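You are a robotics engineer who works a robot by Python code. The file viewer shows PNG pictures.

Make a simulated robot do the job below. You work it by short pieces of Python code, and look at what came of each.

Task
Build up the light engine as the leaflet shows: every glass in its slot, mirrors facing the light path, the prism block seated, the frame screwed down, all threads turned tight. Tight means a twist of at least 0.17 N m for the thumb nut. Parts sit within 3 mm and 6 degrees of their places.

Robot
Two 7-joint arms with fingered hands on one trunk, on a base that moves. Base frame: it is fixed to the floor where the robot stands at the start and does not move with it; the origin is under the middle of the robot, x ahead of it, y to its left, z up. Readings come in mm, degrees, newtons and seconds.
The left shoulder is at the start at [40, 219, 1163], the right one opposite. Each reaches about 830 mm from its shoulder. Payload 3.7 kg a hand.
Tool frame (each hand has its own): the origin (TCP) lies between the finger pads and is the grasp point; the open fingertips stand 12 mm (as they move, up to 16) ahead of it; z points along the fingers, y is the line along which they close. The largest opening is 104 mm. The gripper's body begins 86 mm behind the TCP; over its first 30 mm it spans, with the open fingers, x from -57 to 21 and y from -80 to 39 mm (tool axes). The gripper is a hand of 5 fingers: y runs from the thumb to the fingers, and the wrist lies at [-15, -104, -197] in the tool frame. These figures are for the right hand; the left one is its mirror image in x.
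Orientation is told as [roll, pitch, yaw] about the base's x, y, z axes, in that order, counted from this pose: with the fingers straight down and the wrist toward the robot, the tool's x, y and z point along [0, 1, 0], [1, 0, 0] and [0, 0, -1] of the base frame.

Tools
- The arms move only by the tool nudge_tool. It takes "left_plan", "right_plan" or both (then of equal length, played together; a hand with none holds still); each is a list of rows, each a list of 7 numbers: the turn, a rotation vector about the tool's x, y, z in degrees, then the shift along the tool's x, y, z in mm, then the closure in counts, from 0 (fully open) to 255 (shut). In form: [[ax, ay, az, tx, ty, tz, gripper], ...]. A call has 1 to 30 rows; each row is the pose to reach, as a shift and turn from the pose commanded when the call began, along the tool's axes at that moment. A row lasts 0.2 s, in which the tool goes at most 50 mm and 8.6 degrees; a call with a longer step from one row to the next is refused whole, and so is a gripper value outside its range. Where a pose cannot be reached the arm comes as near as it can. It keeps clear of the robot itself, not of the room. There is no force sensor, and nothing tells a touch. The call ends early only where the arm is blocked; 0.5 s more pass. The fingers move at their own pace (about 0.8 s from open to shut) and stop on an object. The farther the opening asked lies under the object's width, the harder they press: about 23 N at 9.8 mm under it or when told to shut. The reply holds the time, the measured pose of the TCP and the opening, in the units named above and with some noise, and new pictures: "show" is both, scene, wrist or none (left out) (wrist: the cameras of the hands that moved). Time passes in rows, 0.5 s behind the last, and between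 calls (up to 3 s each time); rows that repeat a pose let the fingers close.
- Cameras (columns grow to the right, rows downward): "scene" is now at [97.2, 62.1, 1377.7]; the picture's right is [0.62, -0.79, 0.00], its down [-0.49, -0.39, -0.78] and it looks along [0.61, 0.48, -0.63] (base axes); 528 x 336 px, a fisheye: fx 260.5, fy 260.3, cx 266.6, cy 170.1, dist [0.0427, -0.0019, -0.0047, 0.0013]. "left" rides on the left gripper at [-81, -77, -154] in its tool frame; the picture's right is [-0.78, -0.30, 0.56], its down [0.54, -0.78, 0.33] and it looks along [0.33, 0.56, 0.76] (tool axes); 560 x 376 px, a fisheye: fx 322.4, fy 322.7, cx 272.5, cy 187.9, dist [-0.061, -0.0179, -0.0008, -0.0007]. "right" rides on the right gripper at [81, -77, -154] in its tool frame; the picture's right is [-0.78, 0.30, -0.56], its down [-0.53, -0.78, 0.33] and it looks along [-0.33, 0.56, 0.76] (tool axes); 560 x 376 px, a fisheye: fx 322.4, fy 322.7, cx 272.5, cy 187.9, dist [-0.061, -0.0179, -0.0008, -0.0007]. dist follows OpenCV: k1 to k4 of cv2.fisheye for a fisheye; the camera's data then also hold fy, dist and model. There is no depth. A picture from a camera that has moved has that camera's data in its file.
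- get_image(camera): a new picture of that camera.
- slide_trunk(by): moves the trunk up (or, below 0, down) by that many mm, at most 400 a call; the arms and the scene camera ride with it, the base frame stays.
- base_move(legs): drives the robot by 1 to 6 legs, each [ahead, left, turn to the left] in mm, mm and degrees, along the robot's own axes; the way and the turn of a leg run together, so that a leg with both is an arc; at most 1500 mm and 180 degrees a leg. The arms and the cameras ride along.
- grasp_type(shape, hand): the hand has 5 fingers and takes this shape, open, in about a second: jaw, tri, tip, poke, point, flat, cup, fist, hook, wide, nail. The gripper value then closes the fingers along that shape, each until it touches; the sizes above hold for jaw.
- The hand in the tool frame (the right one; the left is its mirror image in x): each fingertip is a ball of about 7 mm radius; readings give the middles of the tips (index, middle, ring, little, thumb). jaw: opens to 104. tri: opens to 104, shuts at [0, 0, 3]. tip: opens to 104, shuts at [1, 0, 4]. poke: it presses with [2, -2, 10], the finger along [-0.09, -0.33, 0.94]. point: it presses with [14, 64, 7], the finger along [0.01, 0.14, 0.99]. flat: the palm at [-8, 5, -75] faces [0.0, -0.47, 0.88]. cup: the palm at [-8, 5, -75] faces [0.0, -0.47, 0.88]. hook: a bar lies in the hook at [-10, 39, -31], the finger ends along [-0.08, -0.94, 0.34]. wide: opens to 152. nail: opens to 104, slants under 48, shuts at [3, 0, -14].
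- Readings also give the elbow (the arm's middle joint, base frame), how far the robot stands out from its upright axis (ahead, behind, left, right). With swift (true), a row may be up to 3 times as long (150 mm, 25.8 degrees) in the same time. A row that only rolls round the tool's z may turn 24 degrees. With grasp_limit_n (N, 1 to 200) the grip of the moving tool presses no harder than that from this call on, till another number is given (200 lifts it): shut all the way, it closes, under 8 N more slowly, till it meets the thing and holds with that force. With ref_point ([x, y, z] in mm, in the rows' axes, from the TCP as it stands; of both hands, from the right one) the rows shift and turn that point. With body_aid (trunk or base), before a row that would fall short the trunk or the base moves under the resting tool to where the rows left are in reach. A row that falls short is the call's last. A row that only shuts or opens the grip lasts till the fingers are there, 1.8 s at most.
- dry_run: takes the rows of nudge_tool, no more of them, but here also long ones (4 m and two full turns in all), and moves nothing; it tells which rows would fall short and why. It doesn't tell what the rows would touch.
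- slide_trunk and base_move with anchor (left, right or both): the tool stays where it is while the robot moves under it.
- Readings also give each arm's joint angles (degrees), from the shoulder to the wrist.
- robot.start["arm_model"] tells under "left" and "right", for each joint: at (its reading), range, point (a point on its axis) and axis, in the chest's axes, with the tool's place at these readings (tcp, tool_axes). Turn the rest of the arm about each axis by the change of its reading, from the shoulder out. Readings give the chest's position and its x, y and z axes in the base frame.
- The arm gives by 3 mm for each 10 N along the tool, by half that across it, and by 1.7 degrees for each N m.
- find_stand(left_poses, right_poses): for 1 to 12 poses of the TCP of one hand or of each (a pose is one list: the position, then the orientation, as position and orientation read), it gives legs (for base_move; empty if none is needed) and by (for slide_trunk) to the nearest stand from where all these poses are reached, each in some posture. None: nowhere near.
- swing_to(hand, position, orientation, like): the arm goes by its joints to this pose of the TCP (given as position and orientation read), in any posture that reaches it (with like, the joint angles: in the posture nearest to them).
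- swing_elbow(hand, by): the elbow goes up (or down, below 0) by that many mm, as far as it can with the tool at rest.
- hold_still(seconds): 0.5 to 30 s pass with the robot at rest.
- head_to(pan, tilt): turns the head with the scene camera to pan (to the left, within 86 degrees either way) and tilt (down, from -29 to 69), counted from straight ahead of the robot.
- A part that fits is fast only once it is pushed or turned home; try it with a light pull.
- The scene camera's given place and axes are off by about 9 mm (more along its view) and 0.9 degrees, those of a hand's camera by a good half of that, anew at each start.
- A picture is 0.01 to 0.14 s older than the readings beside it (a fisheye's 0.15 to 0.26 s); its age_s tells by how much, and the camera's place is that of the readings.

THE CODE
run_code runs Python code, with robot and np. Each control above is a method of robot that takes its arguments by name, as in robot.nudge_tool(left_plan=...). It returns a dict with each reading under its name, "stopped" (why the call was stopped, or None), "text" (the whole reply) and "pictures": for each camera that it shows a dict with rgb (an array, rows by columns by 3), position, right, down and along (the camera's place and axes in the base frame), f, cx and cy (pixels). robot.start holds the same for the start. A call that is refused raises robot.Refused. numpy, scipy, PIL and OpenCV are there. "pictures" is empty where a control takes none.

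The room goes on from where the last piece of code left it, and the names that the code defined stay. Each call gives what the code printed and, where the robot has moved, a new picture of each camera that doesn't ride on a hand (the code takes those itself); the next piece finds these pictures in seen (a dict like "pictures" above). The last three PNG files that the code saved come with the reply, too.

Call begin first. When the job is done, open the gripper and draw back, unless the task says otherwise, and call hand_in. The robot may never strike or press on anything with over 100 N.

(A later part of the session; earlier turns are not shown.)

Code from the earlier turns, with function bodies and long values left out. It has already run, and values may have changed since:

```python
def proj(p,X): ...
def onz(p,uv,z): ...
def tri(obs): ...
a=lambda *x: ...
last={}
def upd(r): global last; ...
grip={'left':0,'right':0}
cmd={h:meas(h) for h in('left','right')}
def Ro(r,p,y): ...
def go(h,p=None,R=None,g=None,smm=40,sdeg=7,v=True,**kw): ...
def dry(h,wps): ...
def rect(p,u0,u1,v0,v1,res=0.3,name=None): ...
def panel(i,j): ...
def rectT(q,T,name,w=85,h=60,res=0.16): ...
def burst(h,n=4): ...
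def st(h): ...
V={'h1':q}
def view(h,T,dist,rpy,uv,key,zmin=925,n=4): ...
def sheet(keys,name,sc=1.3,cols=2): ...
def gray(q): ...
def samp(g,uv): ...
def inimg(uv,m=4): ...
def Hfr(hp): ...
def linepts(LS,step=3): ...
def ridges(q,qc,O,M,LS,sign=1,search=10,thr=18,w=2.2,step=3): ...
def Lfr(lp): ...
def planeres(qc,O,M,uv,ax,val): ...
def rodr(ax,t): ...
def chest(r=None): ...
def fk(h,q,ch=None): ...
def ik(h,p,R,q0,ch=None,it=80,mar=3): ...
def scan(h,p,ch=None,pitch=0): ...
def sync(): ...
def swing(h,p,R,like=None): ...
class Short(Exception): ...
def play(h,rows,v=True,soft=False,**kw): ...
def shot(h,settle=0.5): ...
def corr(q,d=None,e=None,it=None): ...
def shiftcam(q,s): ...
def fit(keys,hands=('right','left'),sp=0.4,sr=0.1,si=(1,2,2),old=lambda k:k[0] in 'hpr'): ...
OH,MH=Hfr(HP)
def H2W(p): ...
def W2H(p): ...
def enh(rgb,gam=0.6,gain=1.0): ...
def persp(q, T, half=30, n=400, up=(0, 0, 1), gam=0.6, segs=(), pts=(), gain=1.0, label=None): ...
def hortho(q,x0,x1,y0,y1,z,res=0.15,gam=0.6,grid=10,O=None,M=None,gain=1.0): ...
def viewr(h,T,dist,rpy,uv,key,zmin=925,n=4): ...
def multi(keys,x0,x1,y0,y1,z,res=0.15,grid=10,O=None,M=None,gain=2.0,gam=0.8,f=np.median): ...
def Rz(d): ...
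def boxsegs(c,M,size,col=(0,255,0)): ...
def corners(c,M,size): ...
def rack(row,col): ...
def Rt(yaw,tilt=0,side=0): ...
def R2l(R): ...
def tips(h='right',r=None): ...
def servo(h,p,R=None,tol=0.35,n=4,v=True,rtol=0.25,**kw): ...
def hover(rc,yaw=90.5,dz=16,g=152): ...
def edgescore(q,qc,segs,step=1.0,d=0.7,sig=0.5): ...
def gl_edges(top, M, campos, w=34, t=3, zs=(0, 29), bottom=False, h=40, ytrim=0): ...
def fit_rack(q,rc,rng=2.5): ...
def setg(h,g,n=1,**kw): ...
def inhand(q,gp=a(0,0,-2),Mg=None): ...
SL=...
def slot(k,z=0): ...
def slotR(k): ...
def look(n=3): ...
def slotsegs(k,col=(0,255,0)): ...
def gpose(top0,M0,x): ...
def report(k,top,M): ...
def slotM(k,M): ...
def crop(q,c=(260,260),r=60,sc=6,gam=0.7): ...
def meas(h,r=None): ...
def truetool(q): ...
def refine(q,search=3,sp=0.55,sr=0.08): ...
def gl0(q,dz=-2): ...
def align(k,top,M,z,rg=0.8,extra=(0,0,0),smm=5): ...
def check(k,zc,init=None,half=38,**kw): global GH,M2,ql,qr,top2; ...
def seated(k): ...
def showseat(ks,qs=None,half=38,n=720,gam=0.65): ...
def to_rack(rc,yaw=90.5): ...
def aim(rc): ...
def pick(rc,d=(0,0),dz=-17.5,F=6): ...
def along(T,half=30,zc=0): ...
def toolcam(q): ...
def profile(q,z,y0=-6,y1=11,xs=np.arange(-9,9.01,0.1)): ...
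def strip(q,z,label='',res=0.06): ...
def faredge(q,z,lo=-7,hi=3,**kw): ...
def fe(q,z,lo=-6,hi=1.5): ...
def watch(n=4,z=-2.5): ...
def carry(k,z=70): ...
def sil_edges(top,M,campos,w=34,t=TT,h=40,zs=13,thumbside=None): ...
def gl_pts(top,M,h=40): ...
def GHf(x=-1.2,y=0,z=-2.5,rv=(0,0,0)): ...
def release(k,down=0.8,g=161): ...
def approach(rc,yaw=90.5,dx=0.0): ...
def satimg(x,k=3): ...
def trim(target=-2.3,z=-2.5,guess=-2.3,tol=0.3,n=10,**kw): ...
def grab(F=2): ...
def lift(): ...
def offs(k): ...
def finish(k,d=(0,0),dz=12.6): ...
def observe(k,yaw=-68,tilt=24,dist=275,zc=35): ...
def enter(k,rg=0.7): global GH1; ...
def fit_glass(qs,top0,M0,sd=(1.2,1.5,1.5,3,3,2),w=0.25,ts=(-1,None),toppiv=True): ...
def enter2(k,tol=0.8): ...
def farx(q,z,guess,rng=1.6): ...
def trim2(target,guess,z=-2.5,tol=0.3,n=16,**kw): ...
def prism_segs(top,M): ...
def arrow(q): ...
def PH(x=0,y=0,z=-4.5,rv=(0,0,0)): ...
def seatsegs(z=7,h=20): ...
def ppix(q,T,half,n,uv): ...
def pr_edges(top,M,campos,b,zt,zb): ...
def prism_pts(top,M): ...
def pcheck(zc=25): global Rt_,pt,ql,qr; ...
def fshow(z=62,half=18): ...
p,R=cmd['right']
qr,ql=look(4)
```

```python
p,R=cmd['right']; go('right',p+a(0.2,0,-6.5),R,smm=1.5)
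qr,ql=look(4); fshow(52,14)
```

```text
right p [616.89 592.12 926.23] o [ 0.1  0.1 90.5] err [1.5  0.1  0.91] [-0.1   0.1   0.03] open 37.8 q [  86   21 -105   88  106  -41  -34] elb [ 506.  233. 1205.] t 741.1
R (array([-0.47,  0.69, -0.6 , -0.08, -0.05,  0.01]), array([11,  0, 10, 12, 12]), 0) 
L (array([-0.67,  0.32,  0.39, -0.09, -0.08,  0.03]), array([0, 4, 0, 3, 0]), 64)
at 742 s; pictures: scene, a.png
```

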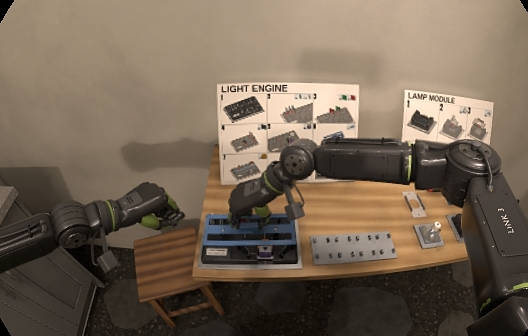

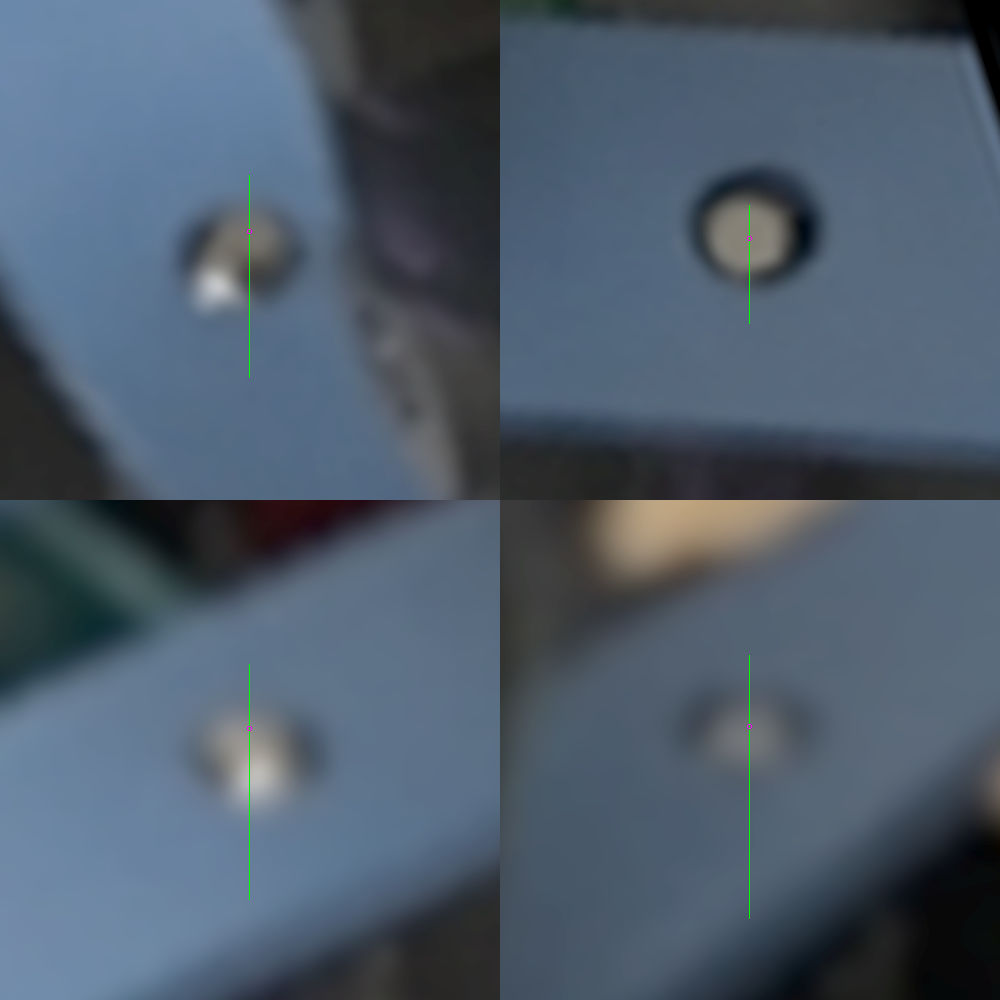

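```python
p,R=cmd['right']; go('right',p+a(0,0,-7.5),R,smm=1.5)
qr,ql=look(4); fshow(46,14)
sheet([qr['rgb'],ql['rgb']],'b.png',1.5,1)
```

```text
right p [615.24 593.13 918.13] o [ 0.1  0.  90.5] err [-0.15  1.1   0.31] [-0.    0.1   0.03] open 37.8 q [  86   21 -106   88  108  -39  -35] elb [ 512.  238. 1206.] t 743.5
R (array([ 0.03,  0.51,  0.61, -0.03,  0.01, -0.01]), array([ 2,  4,  8,  9, 12]), 0) 
L (array([-0.62,  0.32,  0.32, -0.08, -0.08,  0.02]), array([0, 5, 0, 2, 0]), 63)
at 744 s; pictures: scene, a.png, b.png
```

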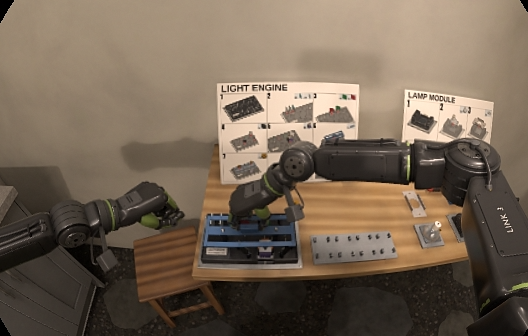

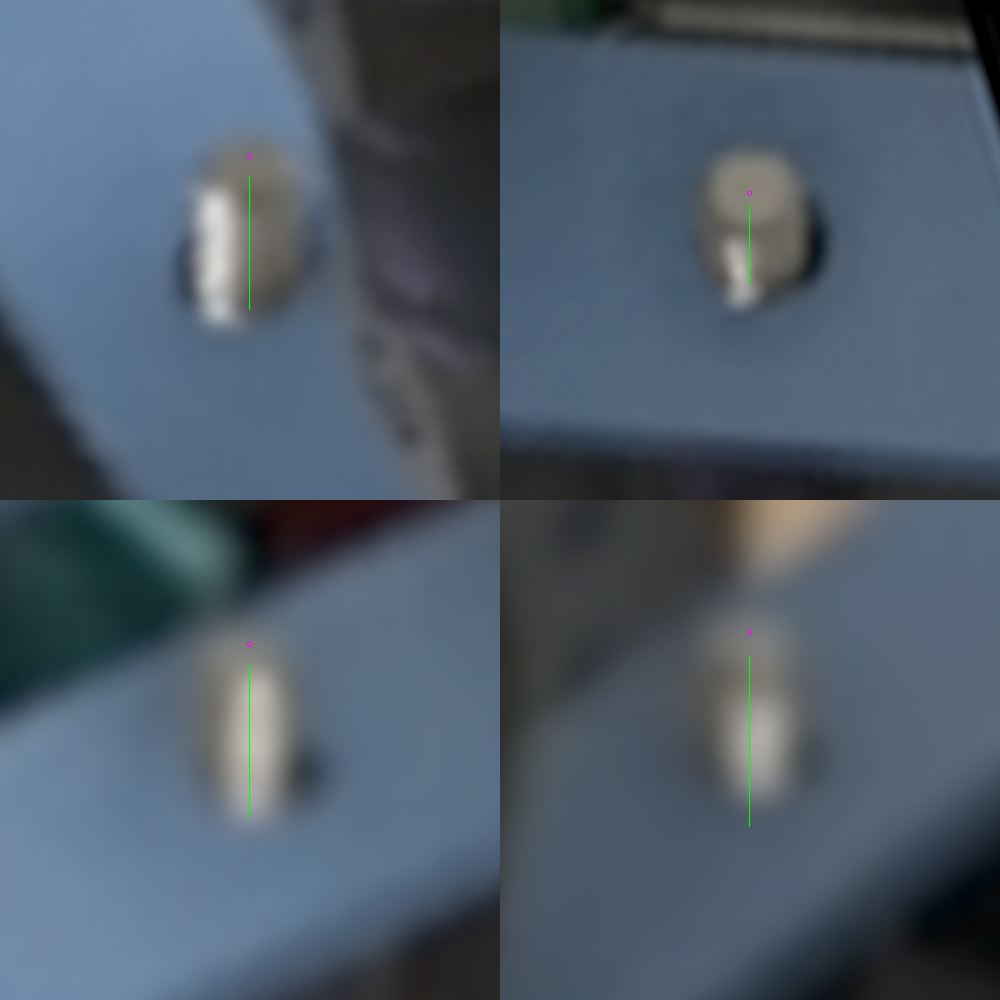

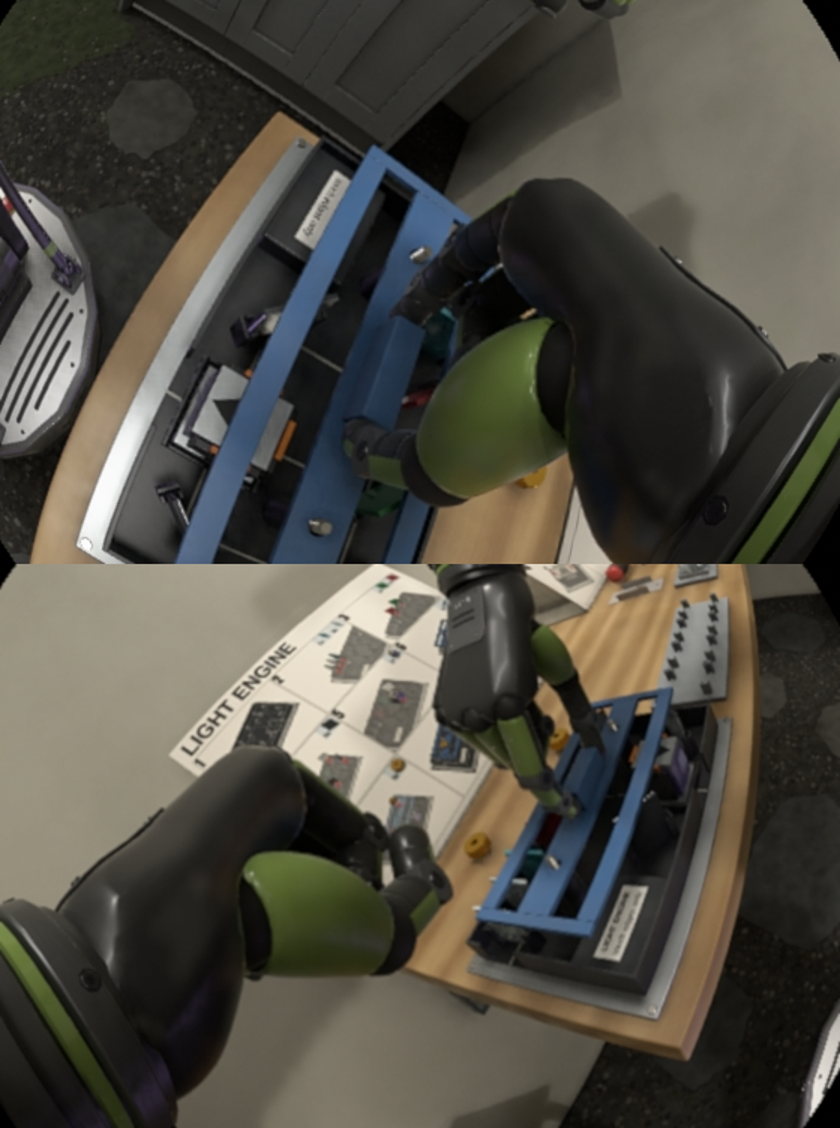

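```python
q0r,q0l=qr,ql
p,R=cmd['right']; go('right',p+a(0,0,-2),R,smm=1)
qr,ql=look(4); fshow(46,14)
d=lambda A,B:np.clip(128+2*(A['rgb'].astype(int)-B['rgb']),0,255).astype(np.uint8)
sheet([d(qr,q0r),d(ql,q0l)],'b.png',1.5,1)
```

```text
right p [615.46 593.19 917.73] o [ 0.1  0.  90.5] err [0.06 1.17 1.91] [-0.    0.1   0.03] open 38.2 q [  86   21 -106   88  108  -39  -35] elb [ 508.  236. 1205.] t 745.0
R (array([-1.34,  0.15,  0.41, -0.  , -0.09,  0.05]), array([ 0, 15,  8,  7, 12]), 0) 
L (array([-0.67,  0.3 ,  0.43, -0.08, -0.08,  0.02]), array([0, 4, 0, 3, 0]), 69)
at 746 s; pictures: scene, a.png, b.png
```

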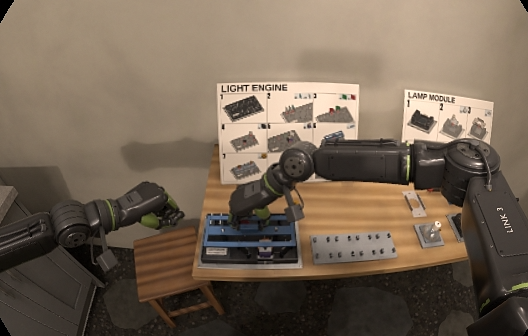

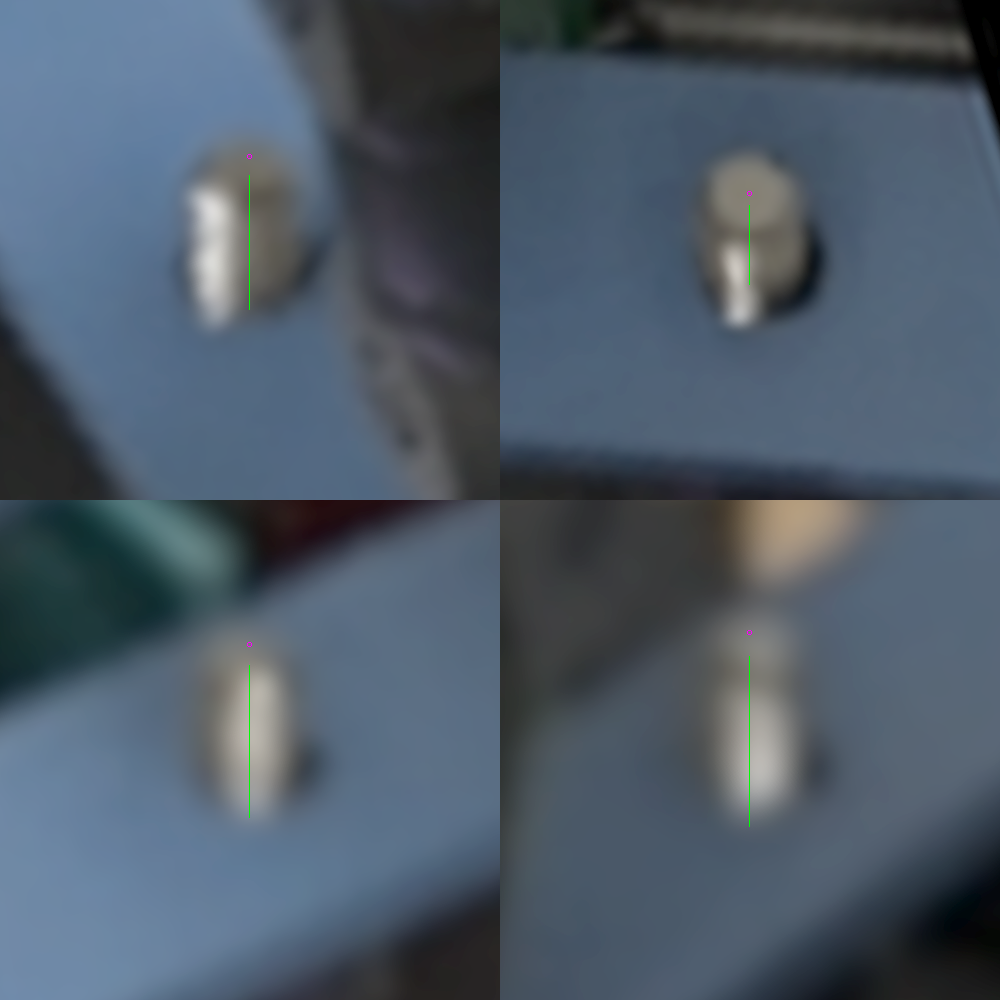

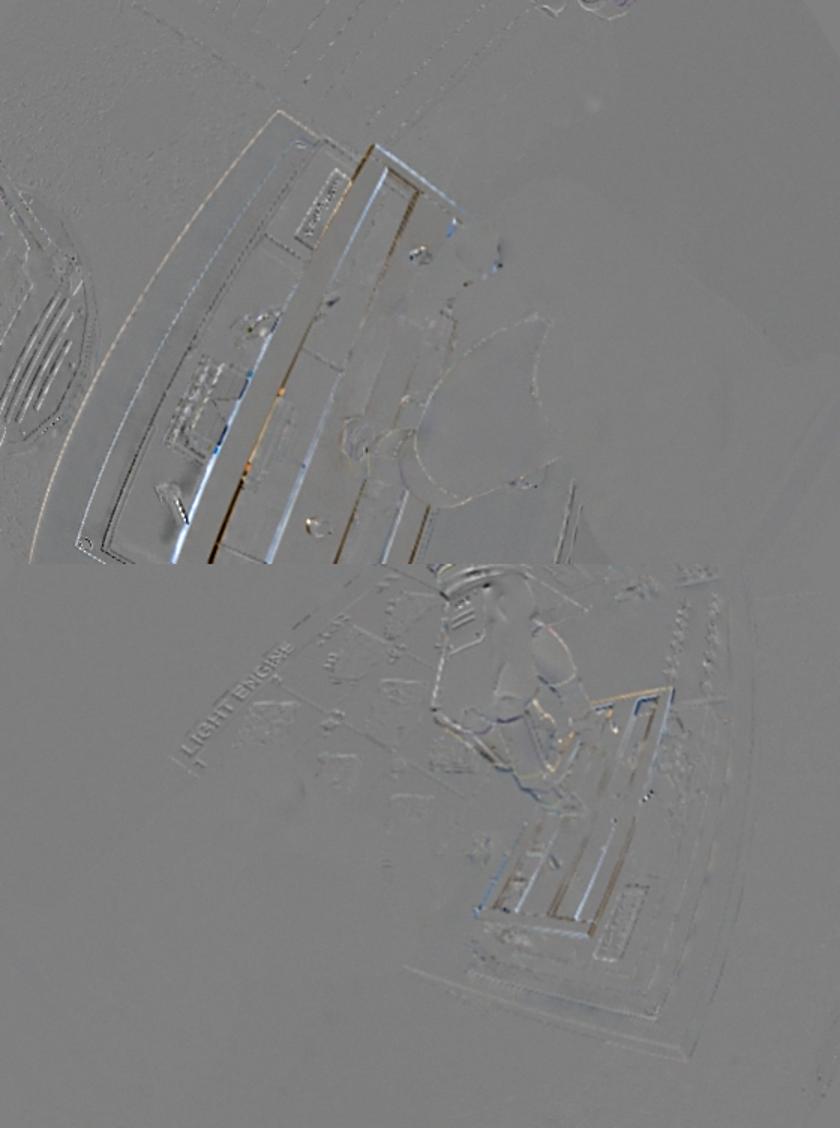

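```python
p,R=cmd['right']; go('right',p+a(0,0,1),R,smm=1)
setg('right',120,2)
p,R=cmd['right']; go('right',p+a(0,0,25),R,smm=6); go('right',p+a(0,0,70),R,smm=25)
qr,ql=look(4); V['fr1']=qr; V['fl1']=ql
sheet([qr['rgb'],ql['rgb']],'b.png',1.5,1)
```

```text
right p [615.47 593.29 917.63] o [ 0.1  0.  90.5] err [0.08 1.26 0.81] [-0.    0.1   0.03] open 38.2 q [  86   21 -106   88  108  -39  -35] elb [ 508.  236. 1205.] t 746.3
open 55.8 [-0.1 35.5  4.3] [ -0.3 -36.5   3. ] [ 0.74  0.94 -0.19]
right p [616.56 593.1  942.53] o [ 0.1  0.1 90.5] err [1.16 1.07 0.71] [-0.1   0.1   0.03] open 55.8 q [  88   22 -105   90  108  -41  -33] elb [ 507.  234. 1222.] t 749.1
right p [617.16 593.6  987.63] o [ 0.1  0.  90.5] err [1.76 1.57 0.81] [-0.    0.1   0.03] open 55.8 q [  93   23 -103   92  111  -45  -32] elb [ 509.  228. 1249.] t 749.9
R (array([-0.59,  0.48, -0.07, -0.05, -0.04,  0.03]), array([ 0, 46,  9,  9, 12]), 0) 
L (array([-0.67,  0.29,  0.38, -0.09, -0.07,  0.03]), array([0, 4, 0, 2, 0]), 67)
at 751 s; pictures: scene, b.png
```

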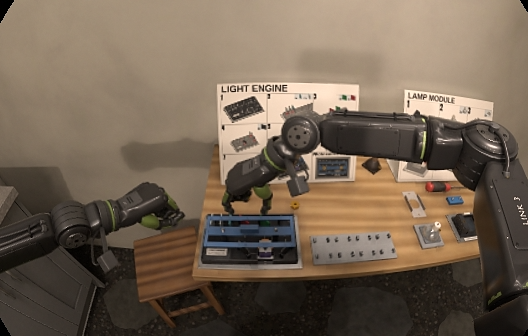

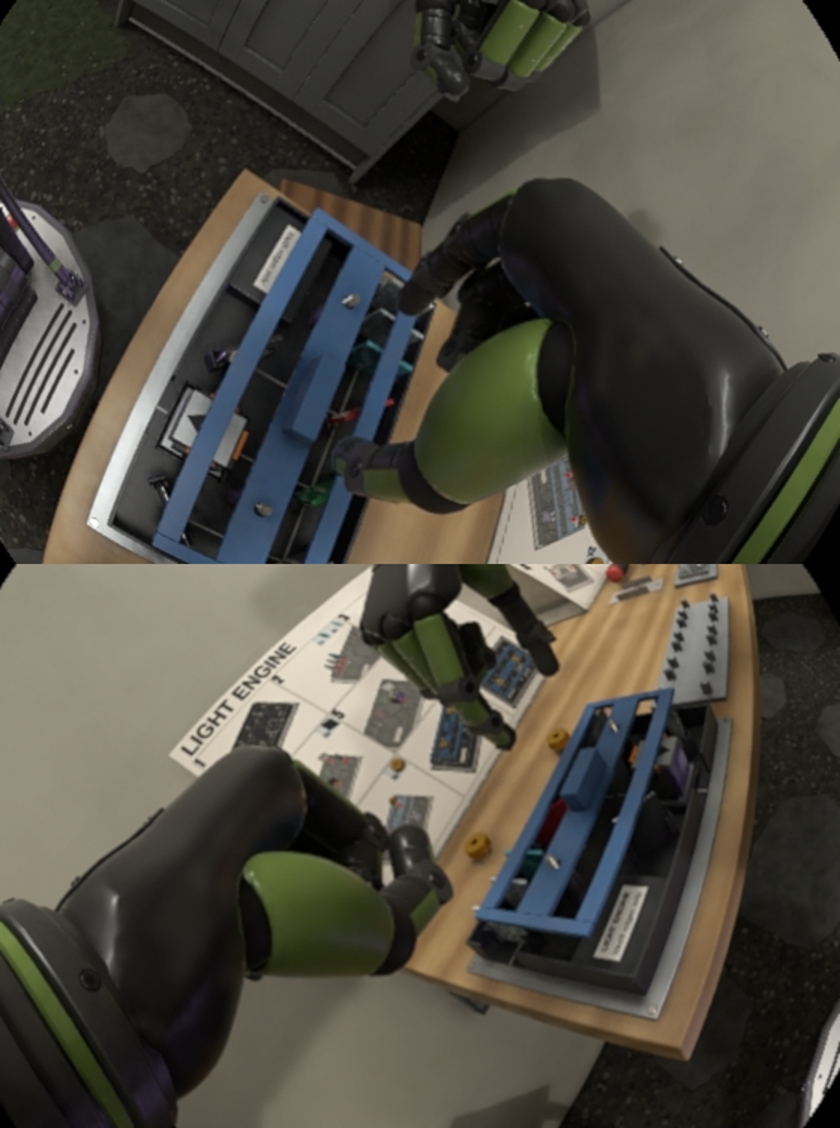

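```python
print(list(V.keys()))
for nm,T in (('n1',a(757,611,857)),('n2',a(724,465,857))):
    L=[]
    for k,q in V.items():
        try:
            qc=corr(q); uv=proj(qc,T); D=np.linalg.norm(T-qc['position'])
            if 10<uv[0]<550 and 10<uv[1]<366 and (T-qc['position'])@qc['along']>0:
                c=q['rgb'][int(uv[1])-2:int(uv[1])+3,int(uv[0])-2:int(uv[0])+3].reshape(-1,3).mean(0)
                L.append((D,k,c))
        except Exception as e: pass
    L.sort(key=lambda x:x[0]); L=[l for l in L if l[2][0]>2.2*l[2][2]]
    print(nm,[(int(D),k) for D,k,c in L])
    sheet([persp(V[k],T,22,330,gam=0.8,label=k,pts=[T]) for D,k,c in L[:12]],nm+'.png',1,4)
```

```text
['h1', 'h2', 'h3', 'h4', 'h6', 'h7', 'r2', 'r3', 'r4', 'r5', 'p00', 'p01', 'p02', 'p12', 'p11', 'p10', 'p20', 'p21', 'p22', 'l1', 'l2', 'l3', 'l4', 'l5', 'l6', 'g1', 'g2', 'g3', 'g4', 'g5', 'g6', 'c4', 'k1', 'k2', 'k3', 'k4', 'f1', 'f2', 'm1', 'm2', 'm3', 'all1', 'pb1', 'pb2', 'pb3', 'pb4', 's1', 's2', 's3', 's4', 's5', 'fr1', 'fr2', 'fr3', 'fl1']
n1 [(230, 'p20'), (240, 'p10'), (320, 'g3'), (322, 'c4'), (345, 'g1'), (345, 's5'), (345, 'g6'), (350, 'g4'), (351, 'h2'), (354, 'g5'), (358, 'l1'), (359, 'h3'), (360, 'h1'), (360, 'h4'), (369, 'l3'), (372, 'f2'), (373, 's4'), (376, 'l2'), (382, 'h6'), (382, 'h7'), (389, 'f1'), (396, 'l6'), (410, 'l5'), (417, 'all1'), (439, 'fl1'), (452, 'r5'), (456, 'fr3'), (478, 'm1'), (521, 'k3')]
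n2 [(216, 'p21'), (253, 'p20'), (269, 'g2'), (291, 'g1'), (300, 'g3'), (322, 'h2'), (329, 'fr2'), (339, 'fr3'), (340, 'k4'), (341, 'm3'), (349, 'r5'), (354, 'h3'), (360, 's5'), (367, 'k1'), (371, 'l2'), (374, 'l4'), (374, 'g6'), (379, 'l1'), (381, 'h7'), (383, 'l6'), (384, 'r2'), (391, 'f2'), (392, 'all1'), (402, 'l3'), (403, 'l5'), (487, 'f1'), (497, 'fl1')]
at 751 s; pictures: n1.png, n2.png
```

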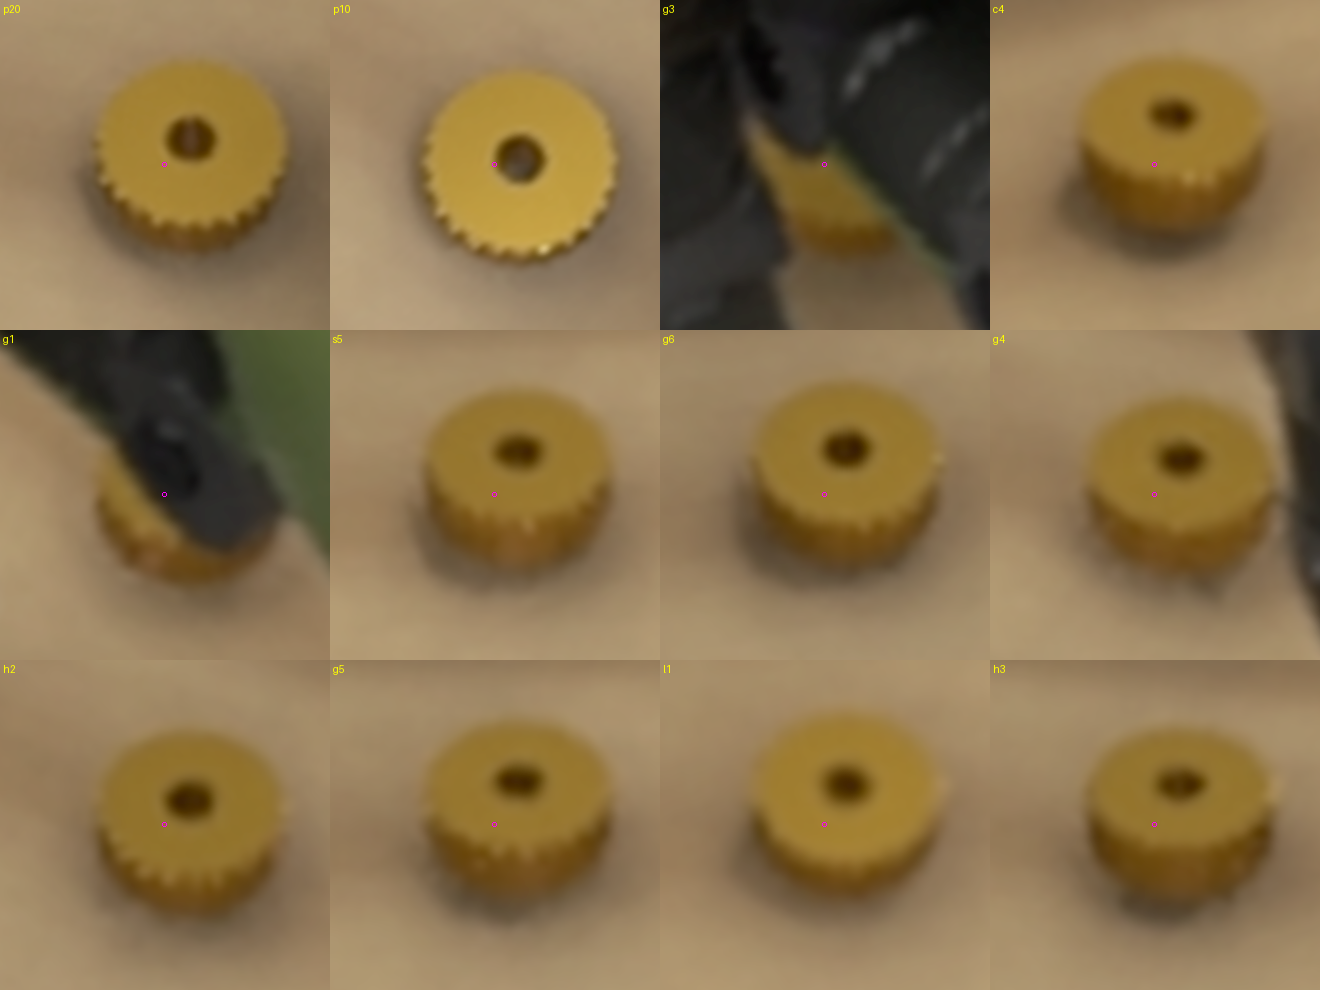

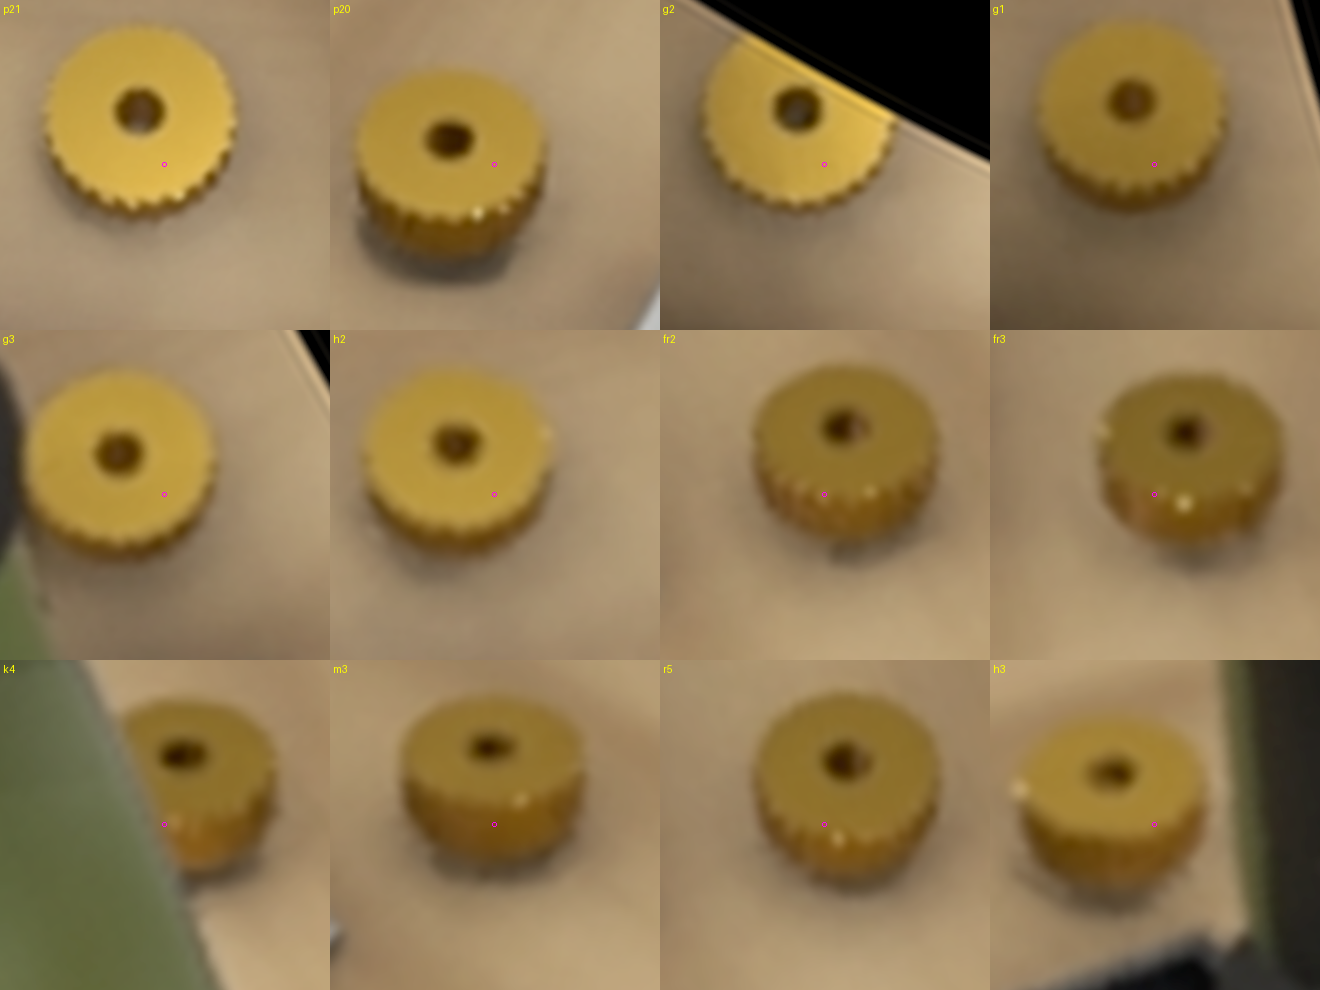

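```python
T1=a(757,611,857);T2=a(724,465,857)
o1={'p20':(191,139),'p10':(520-330,159),'c4':(1172-990,115),'s5':(518-330,451-330),'g6':(846-660,449-330),'g4':(1181-990,459-330),'h2':(189,801-660),'g5':(519-330,781-660),'l1':(846-660,785-660),'h3':(1181-990,784-660)}
o2={'p21':(140,111),'p20':(449-330,140),'g2':(797-660,108),'g1':(1131-990,102),'g3':(119,454-330),'h2':(457-330,444-330),'m3':(491-330,748-660),'h3':(1112-990,774-660),'k4':(184,755-660),'r5':(847-660,762-660)}
N1,e=tri([ppix(V[k],T1,22,330,u) for k,u in o1.items()]); print(N1,e)
N2,e=tri([ppix(V[k],T2,22,330,u) for k,u in o2.items()]); print(N2,e)
def circ(C,r,n=24): 
    P=[C+a(r*np.cos(t),r*np.sin(t),0) for t in np.linspace(0,2*np.pi,n+1)]; return [(P[i],P[i+1]) for i in range(n)]
ims=[]
for N,ks in((N1,['p20','c4','h3','fl1']),(N2,['p20','m3','h3','k1'])):
    for k in ks: ims.append(persp(V[k],N-a(0,0,7),20,330,gam=0.8,label=k,segs=circ(N,12.5)+circ(N-a(0,0,10),12.5)+[(s[0],s[1],(255,0,0)) for s in circ(a(N[0],N[1],851),12.5)]))
sheet(ims,'a.png',1,4)
sheet([V[k]['rgb'] for k in('p20','p21')],'b.png',2,1)
```

```text
[758.   607.77 863.9 ] [0.51 0.47 0.33 0.12 0.44 0.1  0.41 0.12 0.39 0.23]
[728.83 468.91 864.39] [0.55 0.41 1.11 0.51 0.37 0.17 1.02 0.46 0.1  0.42]
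at 751 s; pictures: a.png, b.png
```

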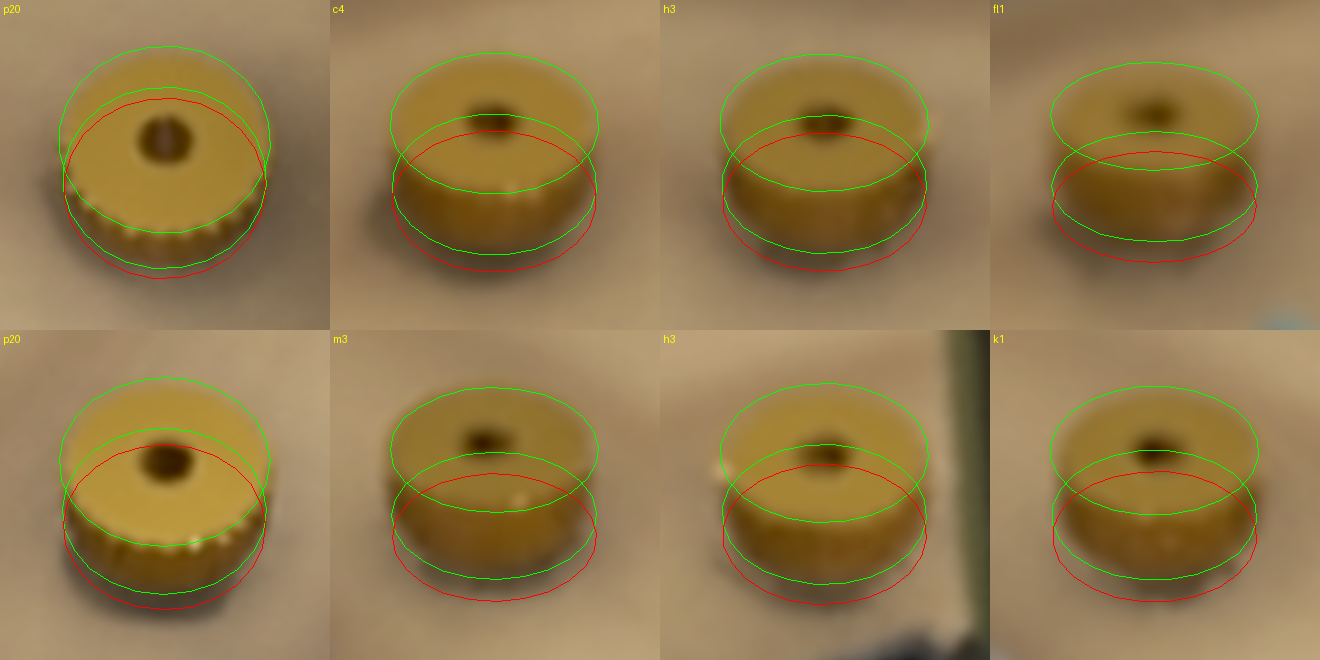

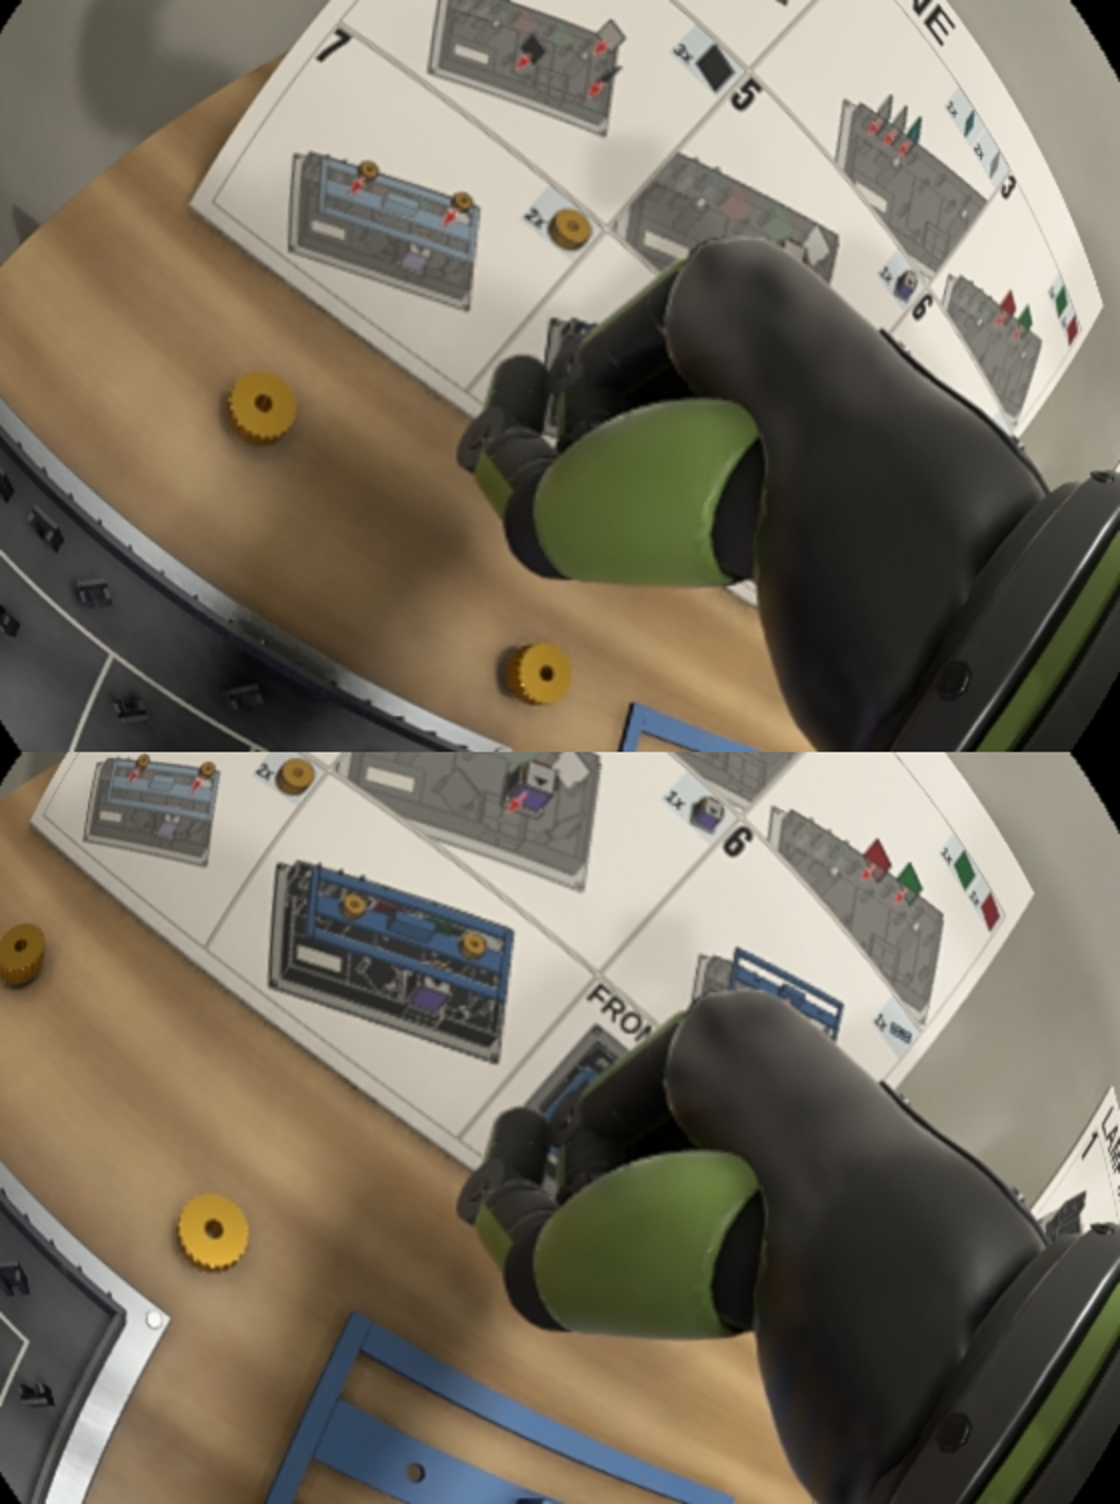

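```python
def ftp(h='right'): print(last[h+'_opening'],np.array(last[h+'_fingertips']).round(1).tolist())
p,R=cmd['right']; go('right',p+a(20,-40,20),Ro(0,0,90))
for g in (165,190): setg('right',g,2,grasp_limit_n=200); ftp()
q=burst('right',2); ql=burst('left',2); ims=[q['rgb'],ql['rgb']]
upd(robot.grasp_type(shape='tri',hand='right')); grip['right']=0
for g in (140,165,190,210): 
    setg('right',g,2); ftp()
    if g==190: ims+=[burst('right',2)['rgb'],burst('left',2)['rgb']]
sheet(ims,'a.png',1.3,2)
```

```text
right p [ 636.94  553.36 1006.93] o [ 0.2 -0.3 90. ] err [1.55 1.33 0.11] [0.3 0.2 0. ] open 56.0 q [ 92  28 -99  90 114 -50 -38] elb [ 496.  198. 1246.] t 751.7
open 35.3 [-0.3 25.   4.5] [ -0.1 -25.9   2.8] [ 1.33  1.78 -0.09]
35.3 [[-0.3, 25.0, 4.5], [-8.1, -4.0, -47.0], [-25.4, -6.0, -55.1], [-35.8, -8.5, -61.6], [-0.1, -25.9, 2.8]]
open 25.6 [ 0.  19.7  3.7] [  0.5 -21.2   2.4] [ 1.33  1.78 -0.09]
25.6 [[0.0, 19.7, 3.7], [-9.2, -3.4, -46.7], [-25.4, -6.0, -55.1], [-35.8, -8.5, -61.6], [0.5, -21.2, 2.4]]
open 44.7 [ 9.  30.   3.4] [  0.5 -30.5   3.6] [ 1.33  1.78 -0.09]
44.7 [[9.0, 30.0, 3.4], [-9.4, 30.1, 4.5], [-25.4, -6.0, -55.1], [-35.8, -8.5, -61.6], [0.5, -30.5, 3.6]]
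open 34.9 [ 9.3 24.8  4. ] [ -0.2 -25.5   3.1] [ 1.33  1.78 -0.09]
34.9 [[9.3, 24.8, 4.0], [-8.7, 24.9, 3.7], [-25.4, -6.0, -55.1], [-36.1, -8.0, -60.7], [-0.2, -25.5, 3.1]]
open 25.3 [ 8.8 20.1  4.1] [  0.1 -20.5   2.8] [ 1.33  1.78 -0.09]
25.3 [[8.8, 20.1, 4.1], [-9.2, 20.2, 3.8], [-25.4, -6.0, -55.1], [-36.8, -8.8, -60.9], [0.1, -20.5, 2.8]]
open 20.3 [ 8.3 16.   4.7] [  0.1 -16.8   2.3] [ 1.33  1.78 -0.09]
20.3 [[8.3, 16.0, 4.7], [-9.0, 15.6, 2.8], [-25.7, -7.6, -55.6], [-35.9, -7.8, -62.0], [0.1, -16.8, 2.3]]
at 762 s; pictures: scene, a.png
```

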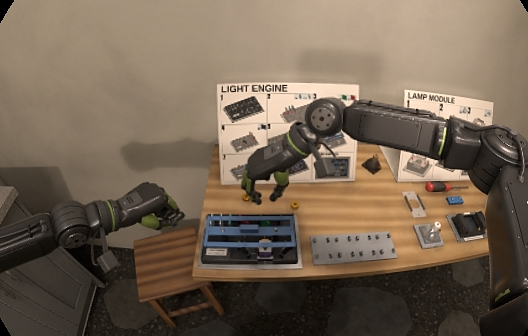

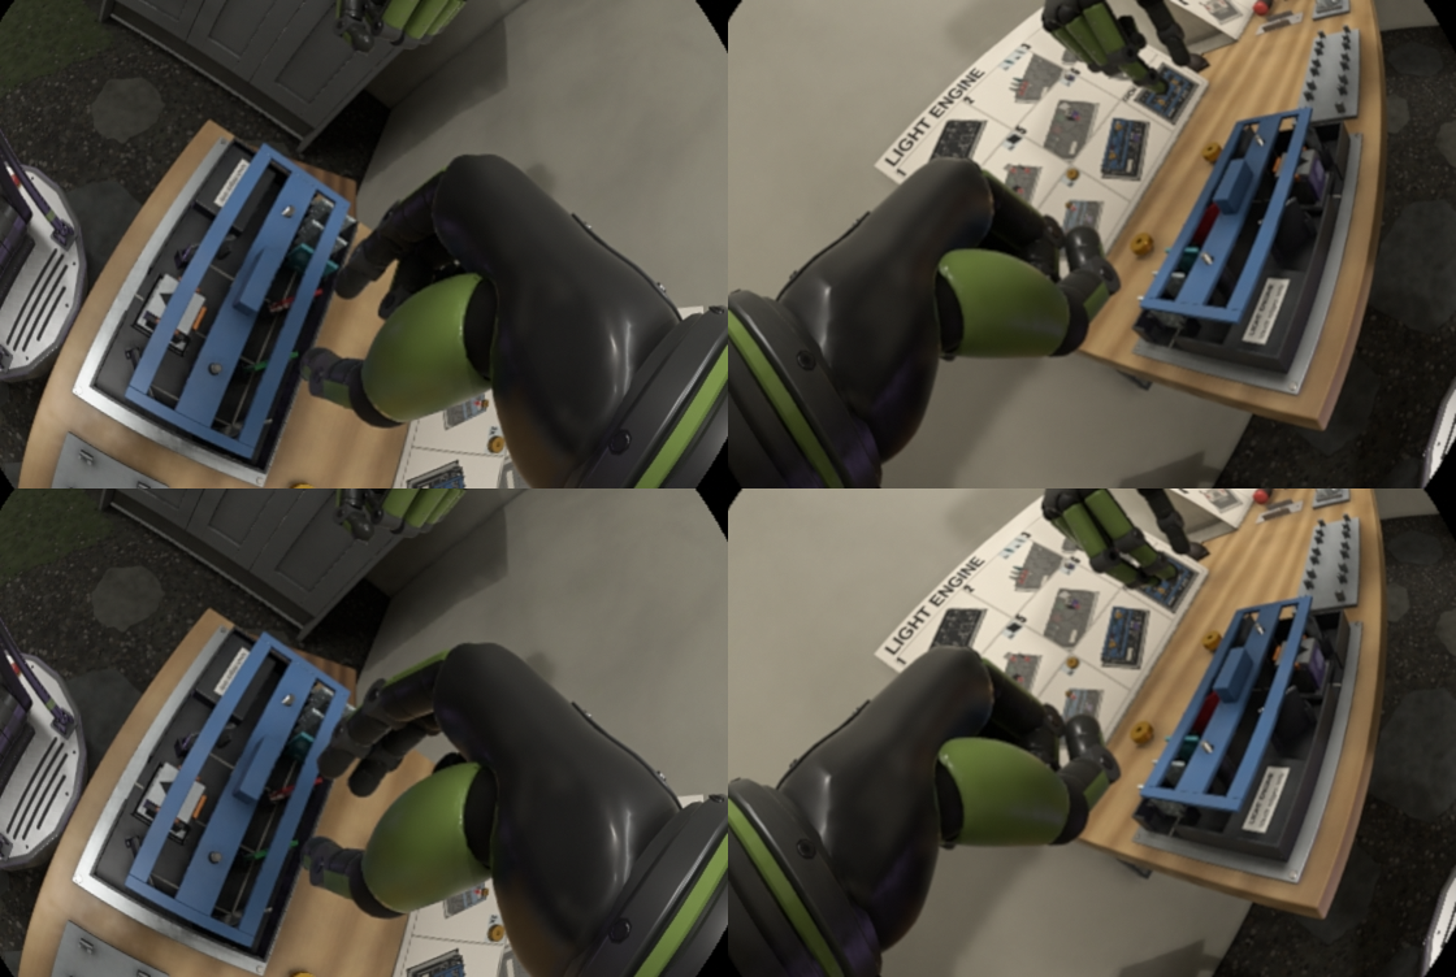

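```python
setg('right',150,1)
R=Ro(0,0,90); P=a(N2[0],N2[1]-0.5,864)
print(dry('right',[(P+a(0,0,120),R),(P,R)]))
go('right',P+a(0,0,120),R); go('right',P+a(0,0,30),R,smm=25)
qr,ql=look(4)
sheet([qr['rgb'],ql['rgb']],'b.png',1.5,1)
sheet([persp(qq,N2+a(0,0,10),45,500,gam=0.8,segs=circ(N2,12.3)+[(N2,N2+a(0,0,30))]) for qq in(qr,ql)],'a.png',1,2)
```

```text
open 42.2 [ 9.4 28.9  3.9] [  0.3 -29.4   3.4] [ 1.33  1.78 -0.09]
every row is in reach
right fingertips at the last pose, as now bent (base frame): [[622.0, 617.0, 859.0], [640.0, 619.0, 860.0], [662.0, 588.0, 919.0], [673.0, 588.0, 925.0], [641.0, 561.0, 860.0]]
right p [728.61 468.18 984.63] o [ 0.2 -0.2 90.1] err [-0.23 -0.23  0.63] [0.2 0.2 0.1] open 42.1 q [ 86  27 -94  64 122 -63 -63] elb [ 496.  205. 1216.] t 764.1
right p [728.46 469.63 894.43] o [ 0.2 -0.2 90.1] err [-0.37  1.22  0.43] [0.2 0.2 0.1] open 42.1 q [ 77  24 -94  57 122 -58 -71] elb [ 499.  220. 1166.] t 765.5
R (array([-1.02,  1.34, -0.81, -0.  , -0.05,  0.1 ]), array([ 2,  0, 21,  9, 10]), 38) 
L (array([-0.67,  0.23,  0.36, -0.08, -0.08,  0.01]), array([ 0,  4,  0, 11,  0]), 71)
at 766 s; pictures: scene, b.png, a.png
```

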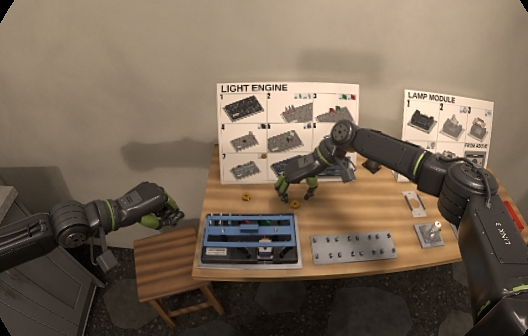

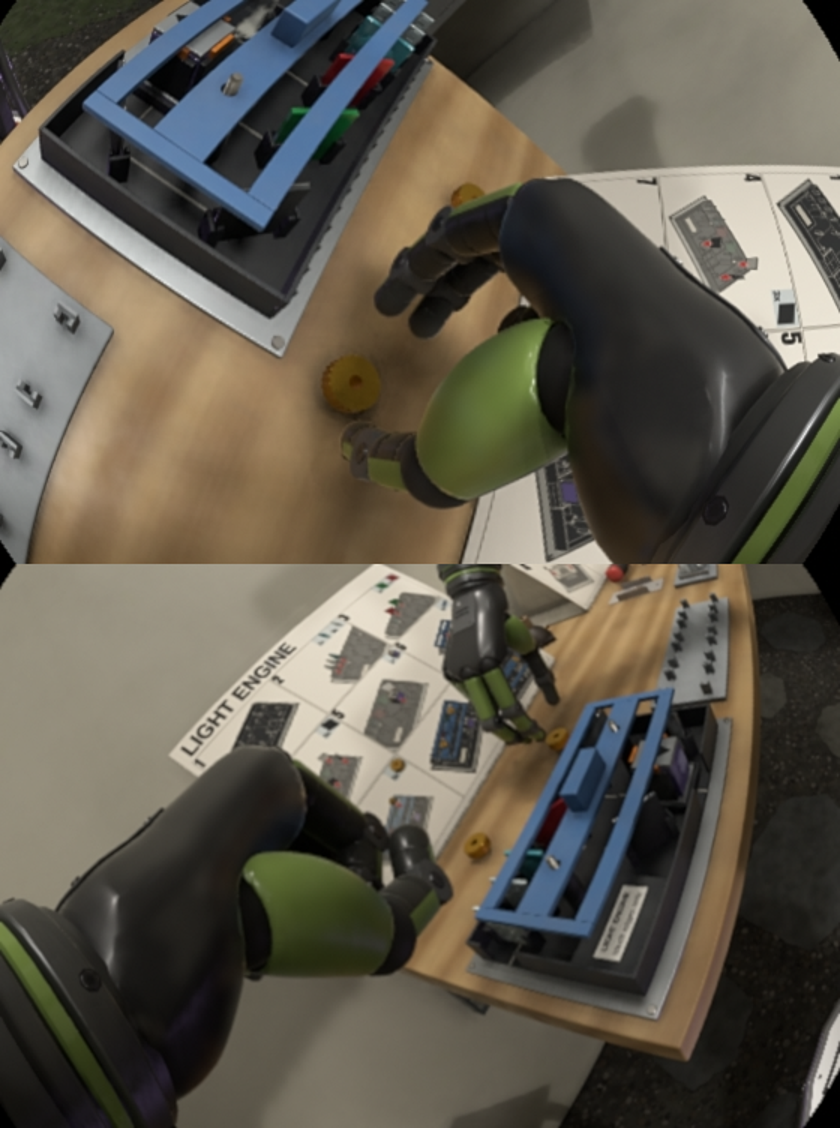

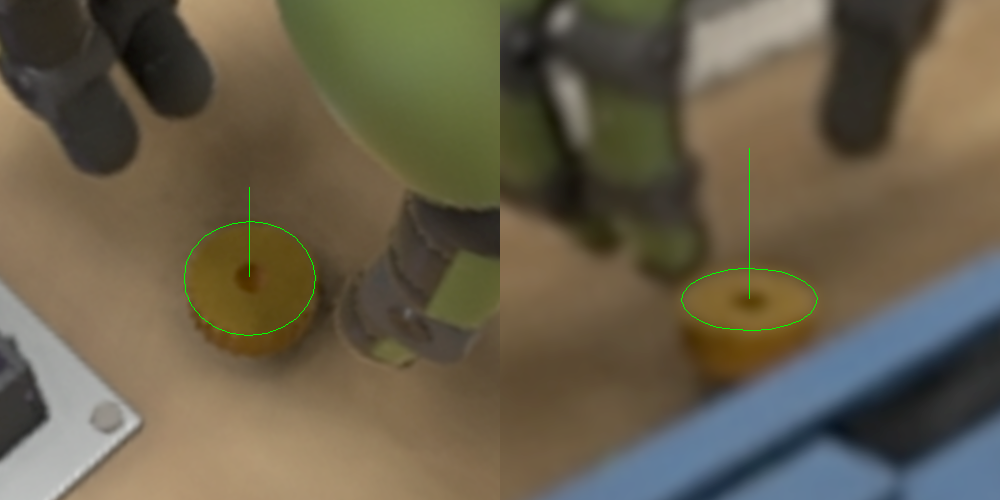

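```python
print(truetool(qr)[0]-cmd['right'][0])
P=a(N2[0]+0.5,N2[1]-1.0,864)
go('right',P+a(0,0,10),R,g=165,smm=10); go('right',P+a(0,0,0.5),R,smm=3)
qr,ql=look(4); print(truetool(qr)[0]-cmd['right'][0], truetool(qr)[0]-N2)
sheet([persp(qq,N2+a(0,0,0),45,500,gam=0.8,segs=circ(N2,12.3)+[(N2,N2+a(0,0,30))]) for qq in(qr,ql)],'a.png',1,2)
```

```text
[-0.33 -0.27 -0.45]
right p [730.96 469.38 875.53] o [ 0.2 -0.2 90.1] err [1.62 1.47 1.53] [0.2 0.2 0.1] open 36.2 q [ 75  23 -94  54 121 -58 -73] elb [ 496.  231. 1154.] t 767.5
right p [730.71 468.   865.33] o [ 0.2 -0.2 90. ] err [1.38 0.09 0.83] [0.2 0.2 0. ] open 37.6 q [ 74  22 -95  53 123 -57 -75] elb [ 499.  231. 1154.] t 768.7
R (array([-0.26,  0.8 , -0.27,  0.01, -0.03, -0.02]), array([ 1,  0, 25,  8,  9]), 46) 
L (array([-0.7 ,  0.25,  0.36, -0.08, -0.07,  0.02]), array([ 0,  4,  0, 10,  0]), 72)
[-0.1  -0.45  0.3 ] [ 0.4  -1.45  0.42]
at 770 s; pictures: scene, a.png
```

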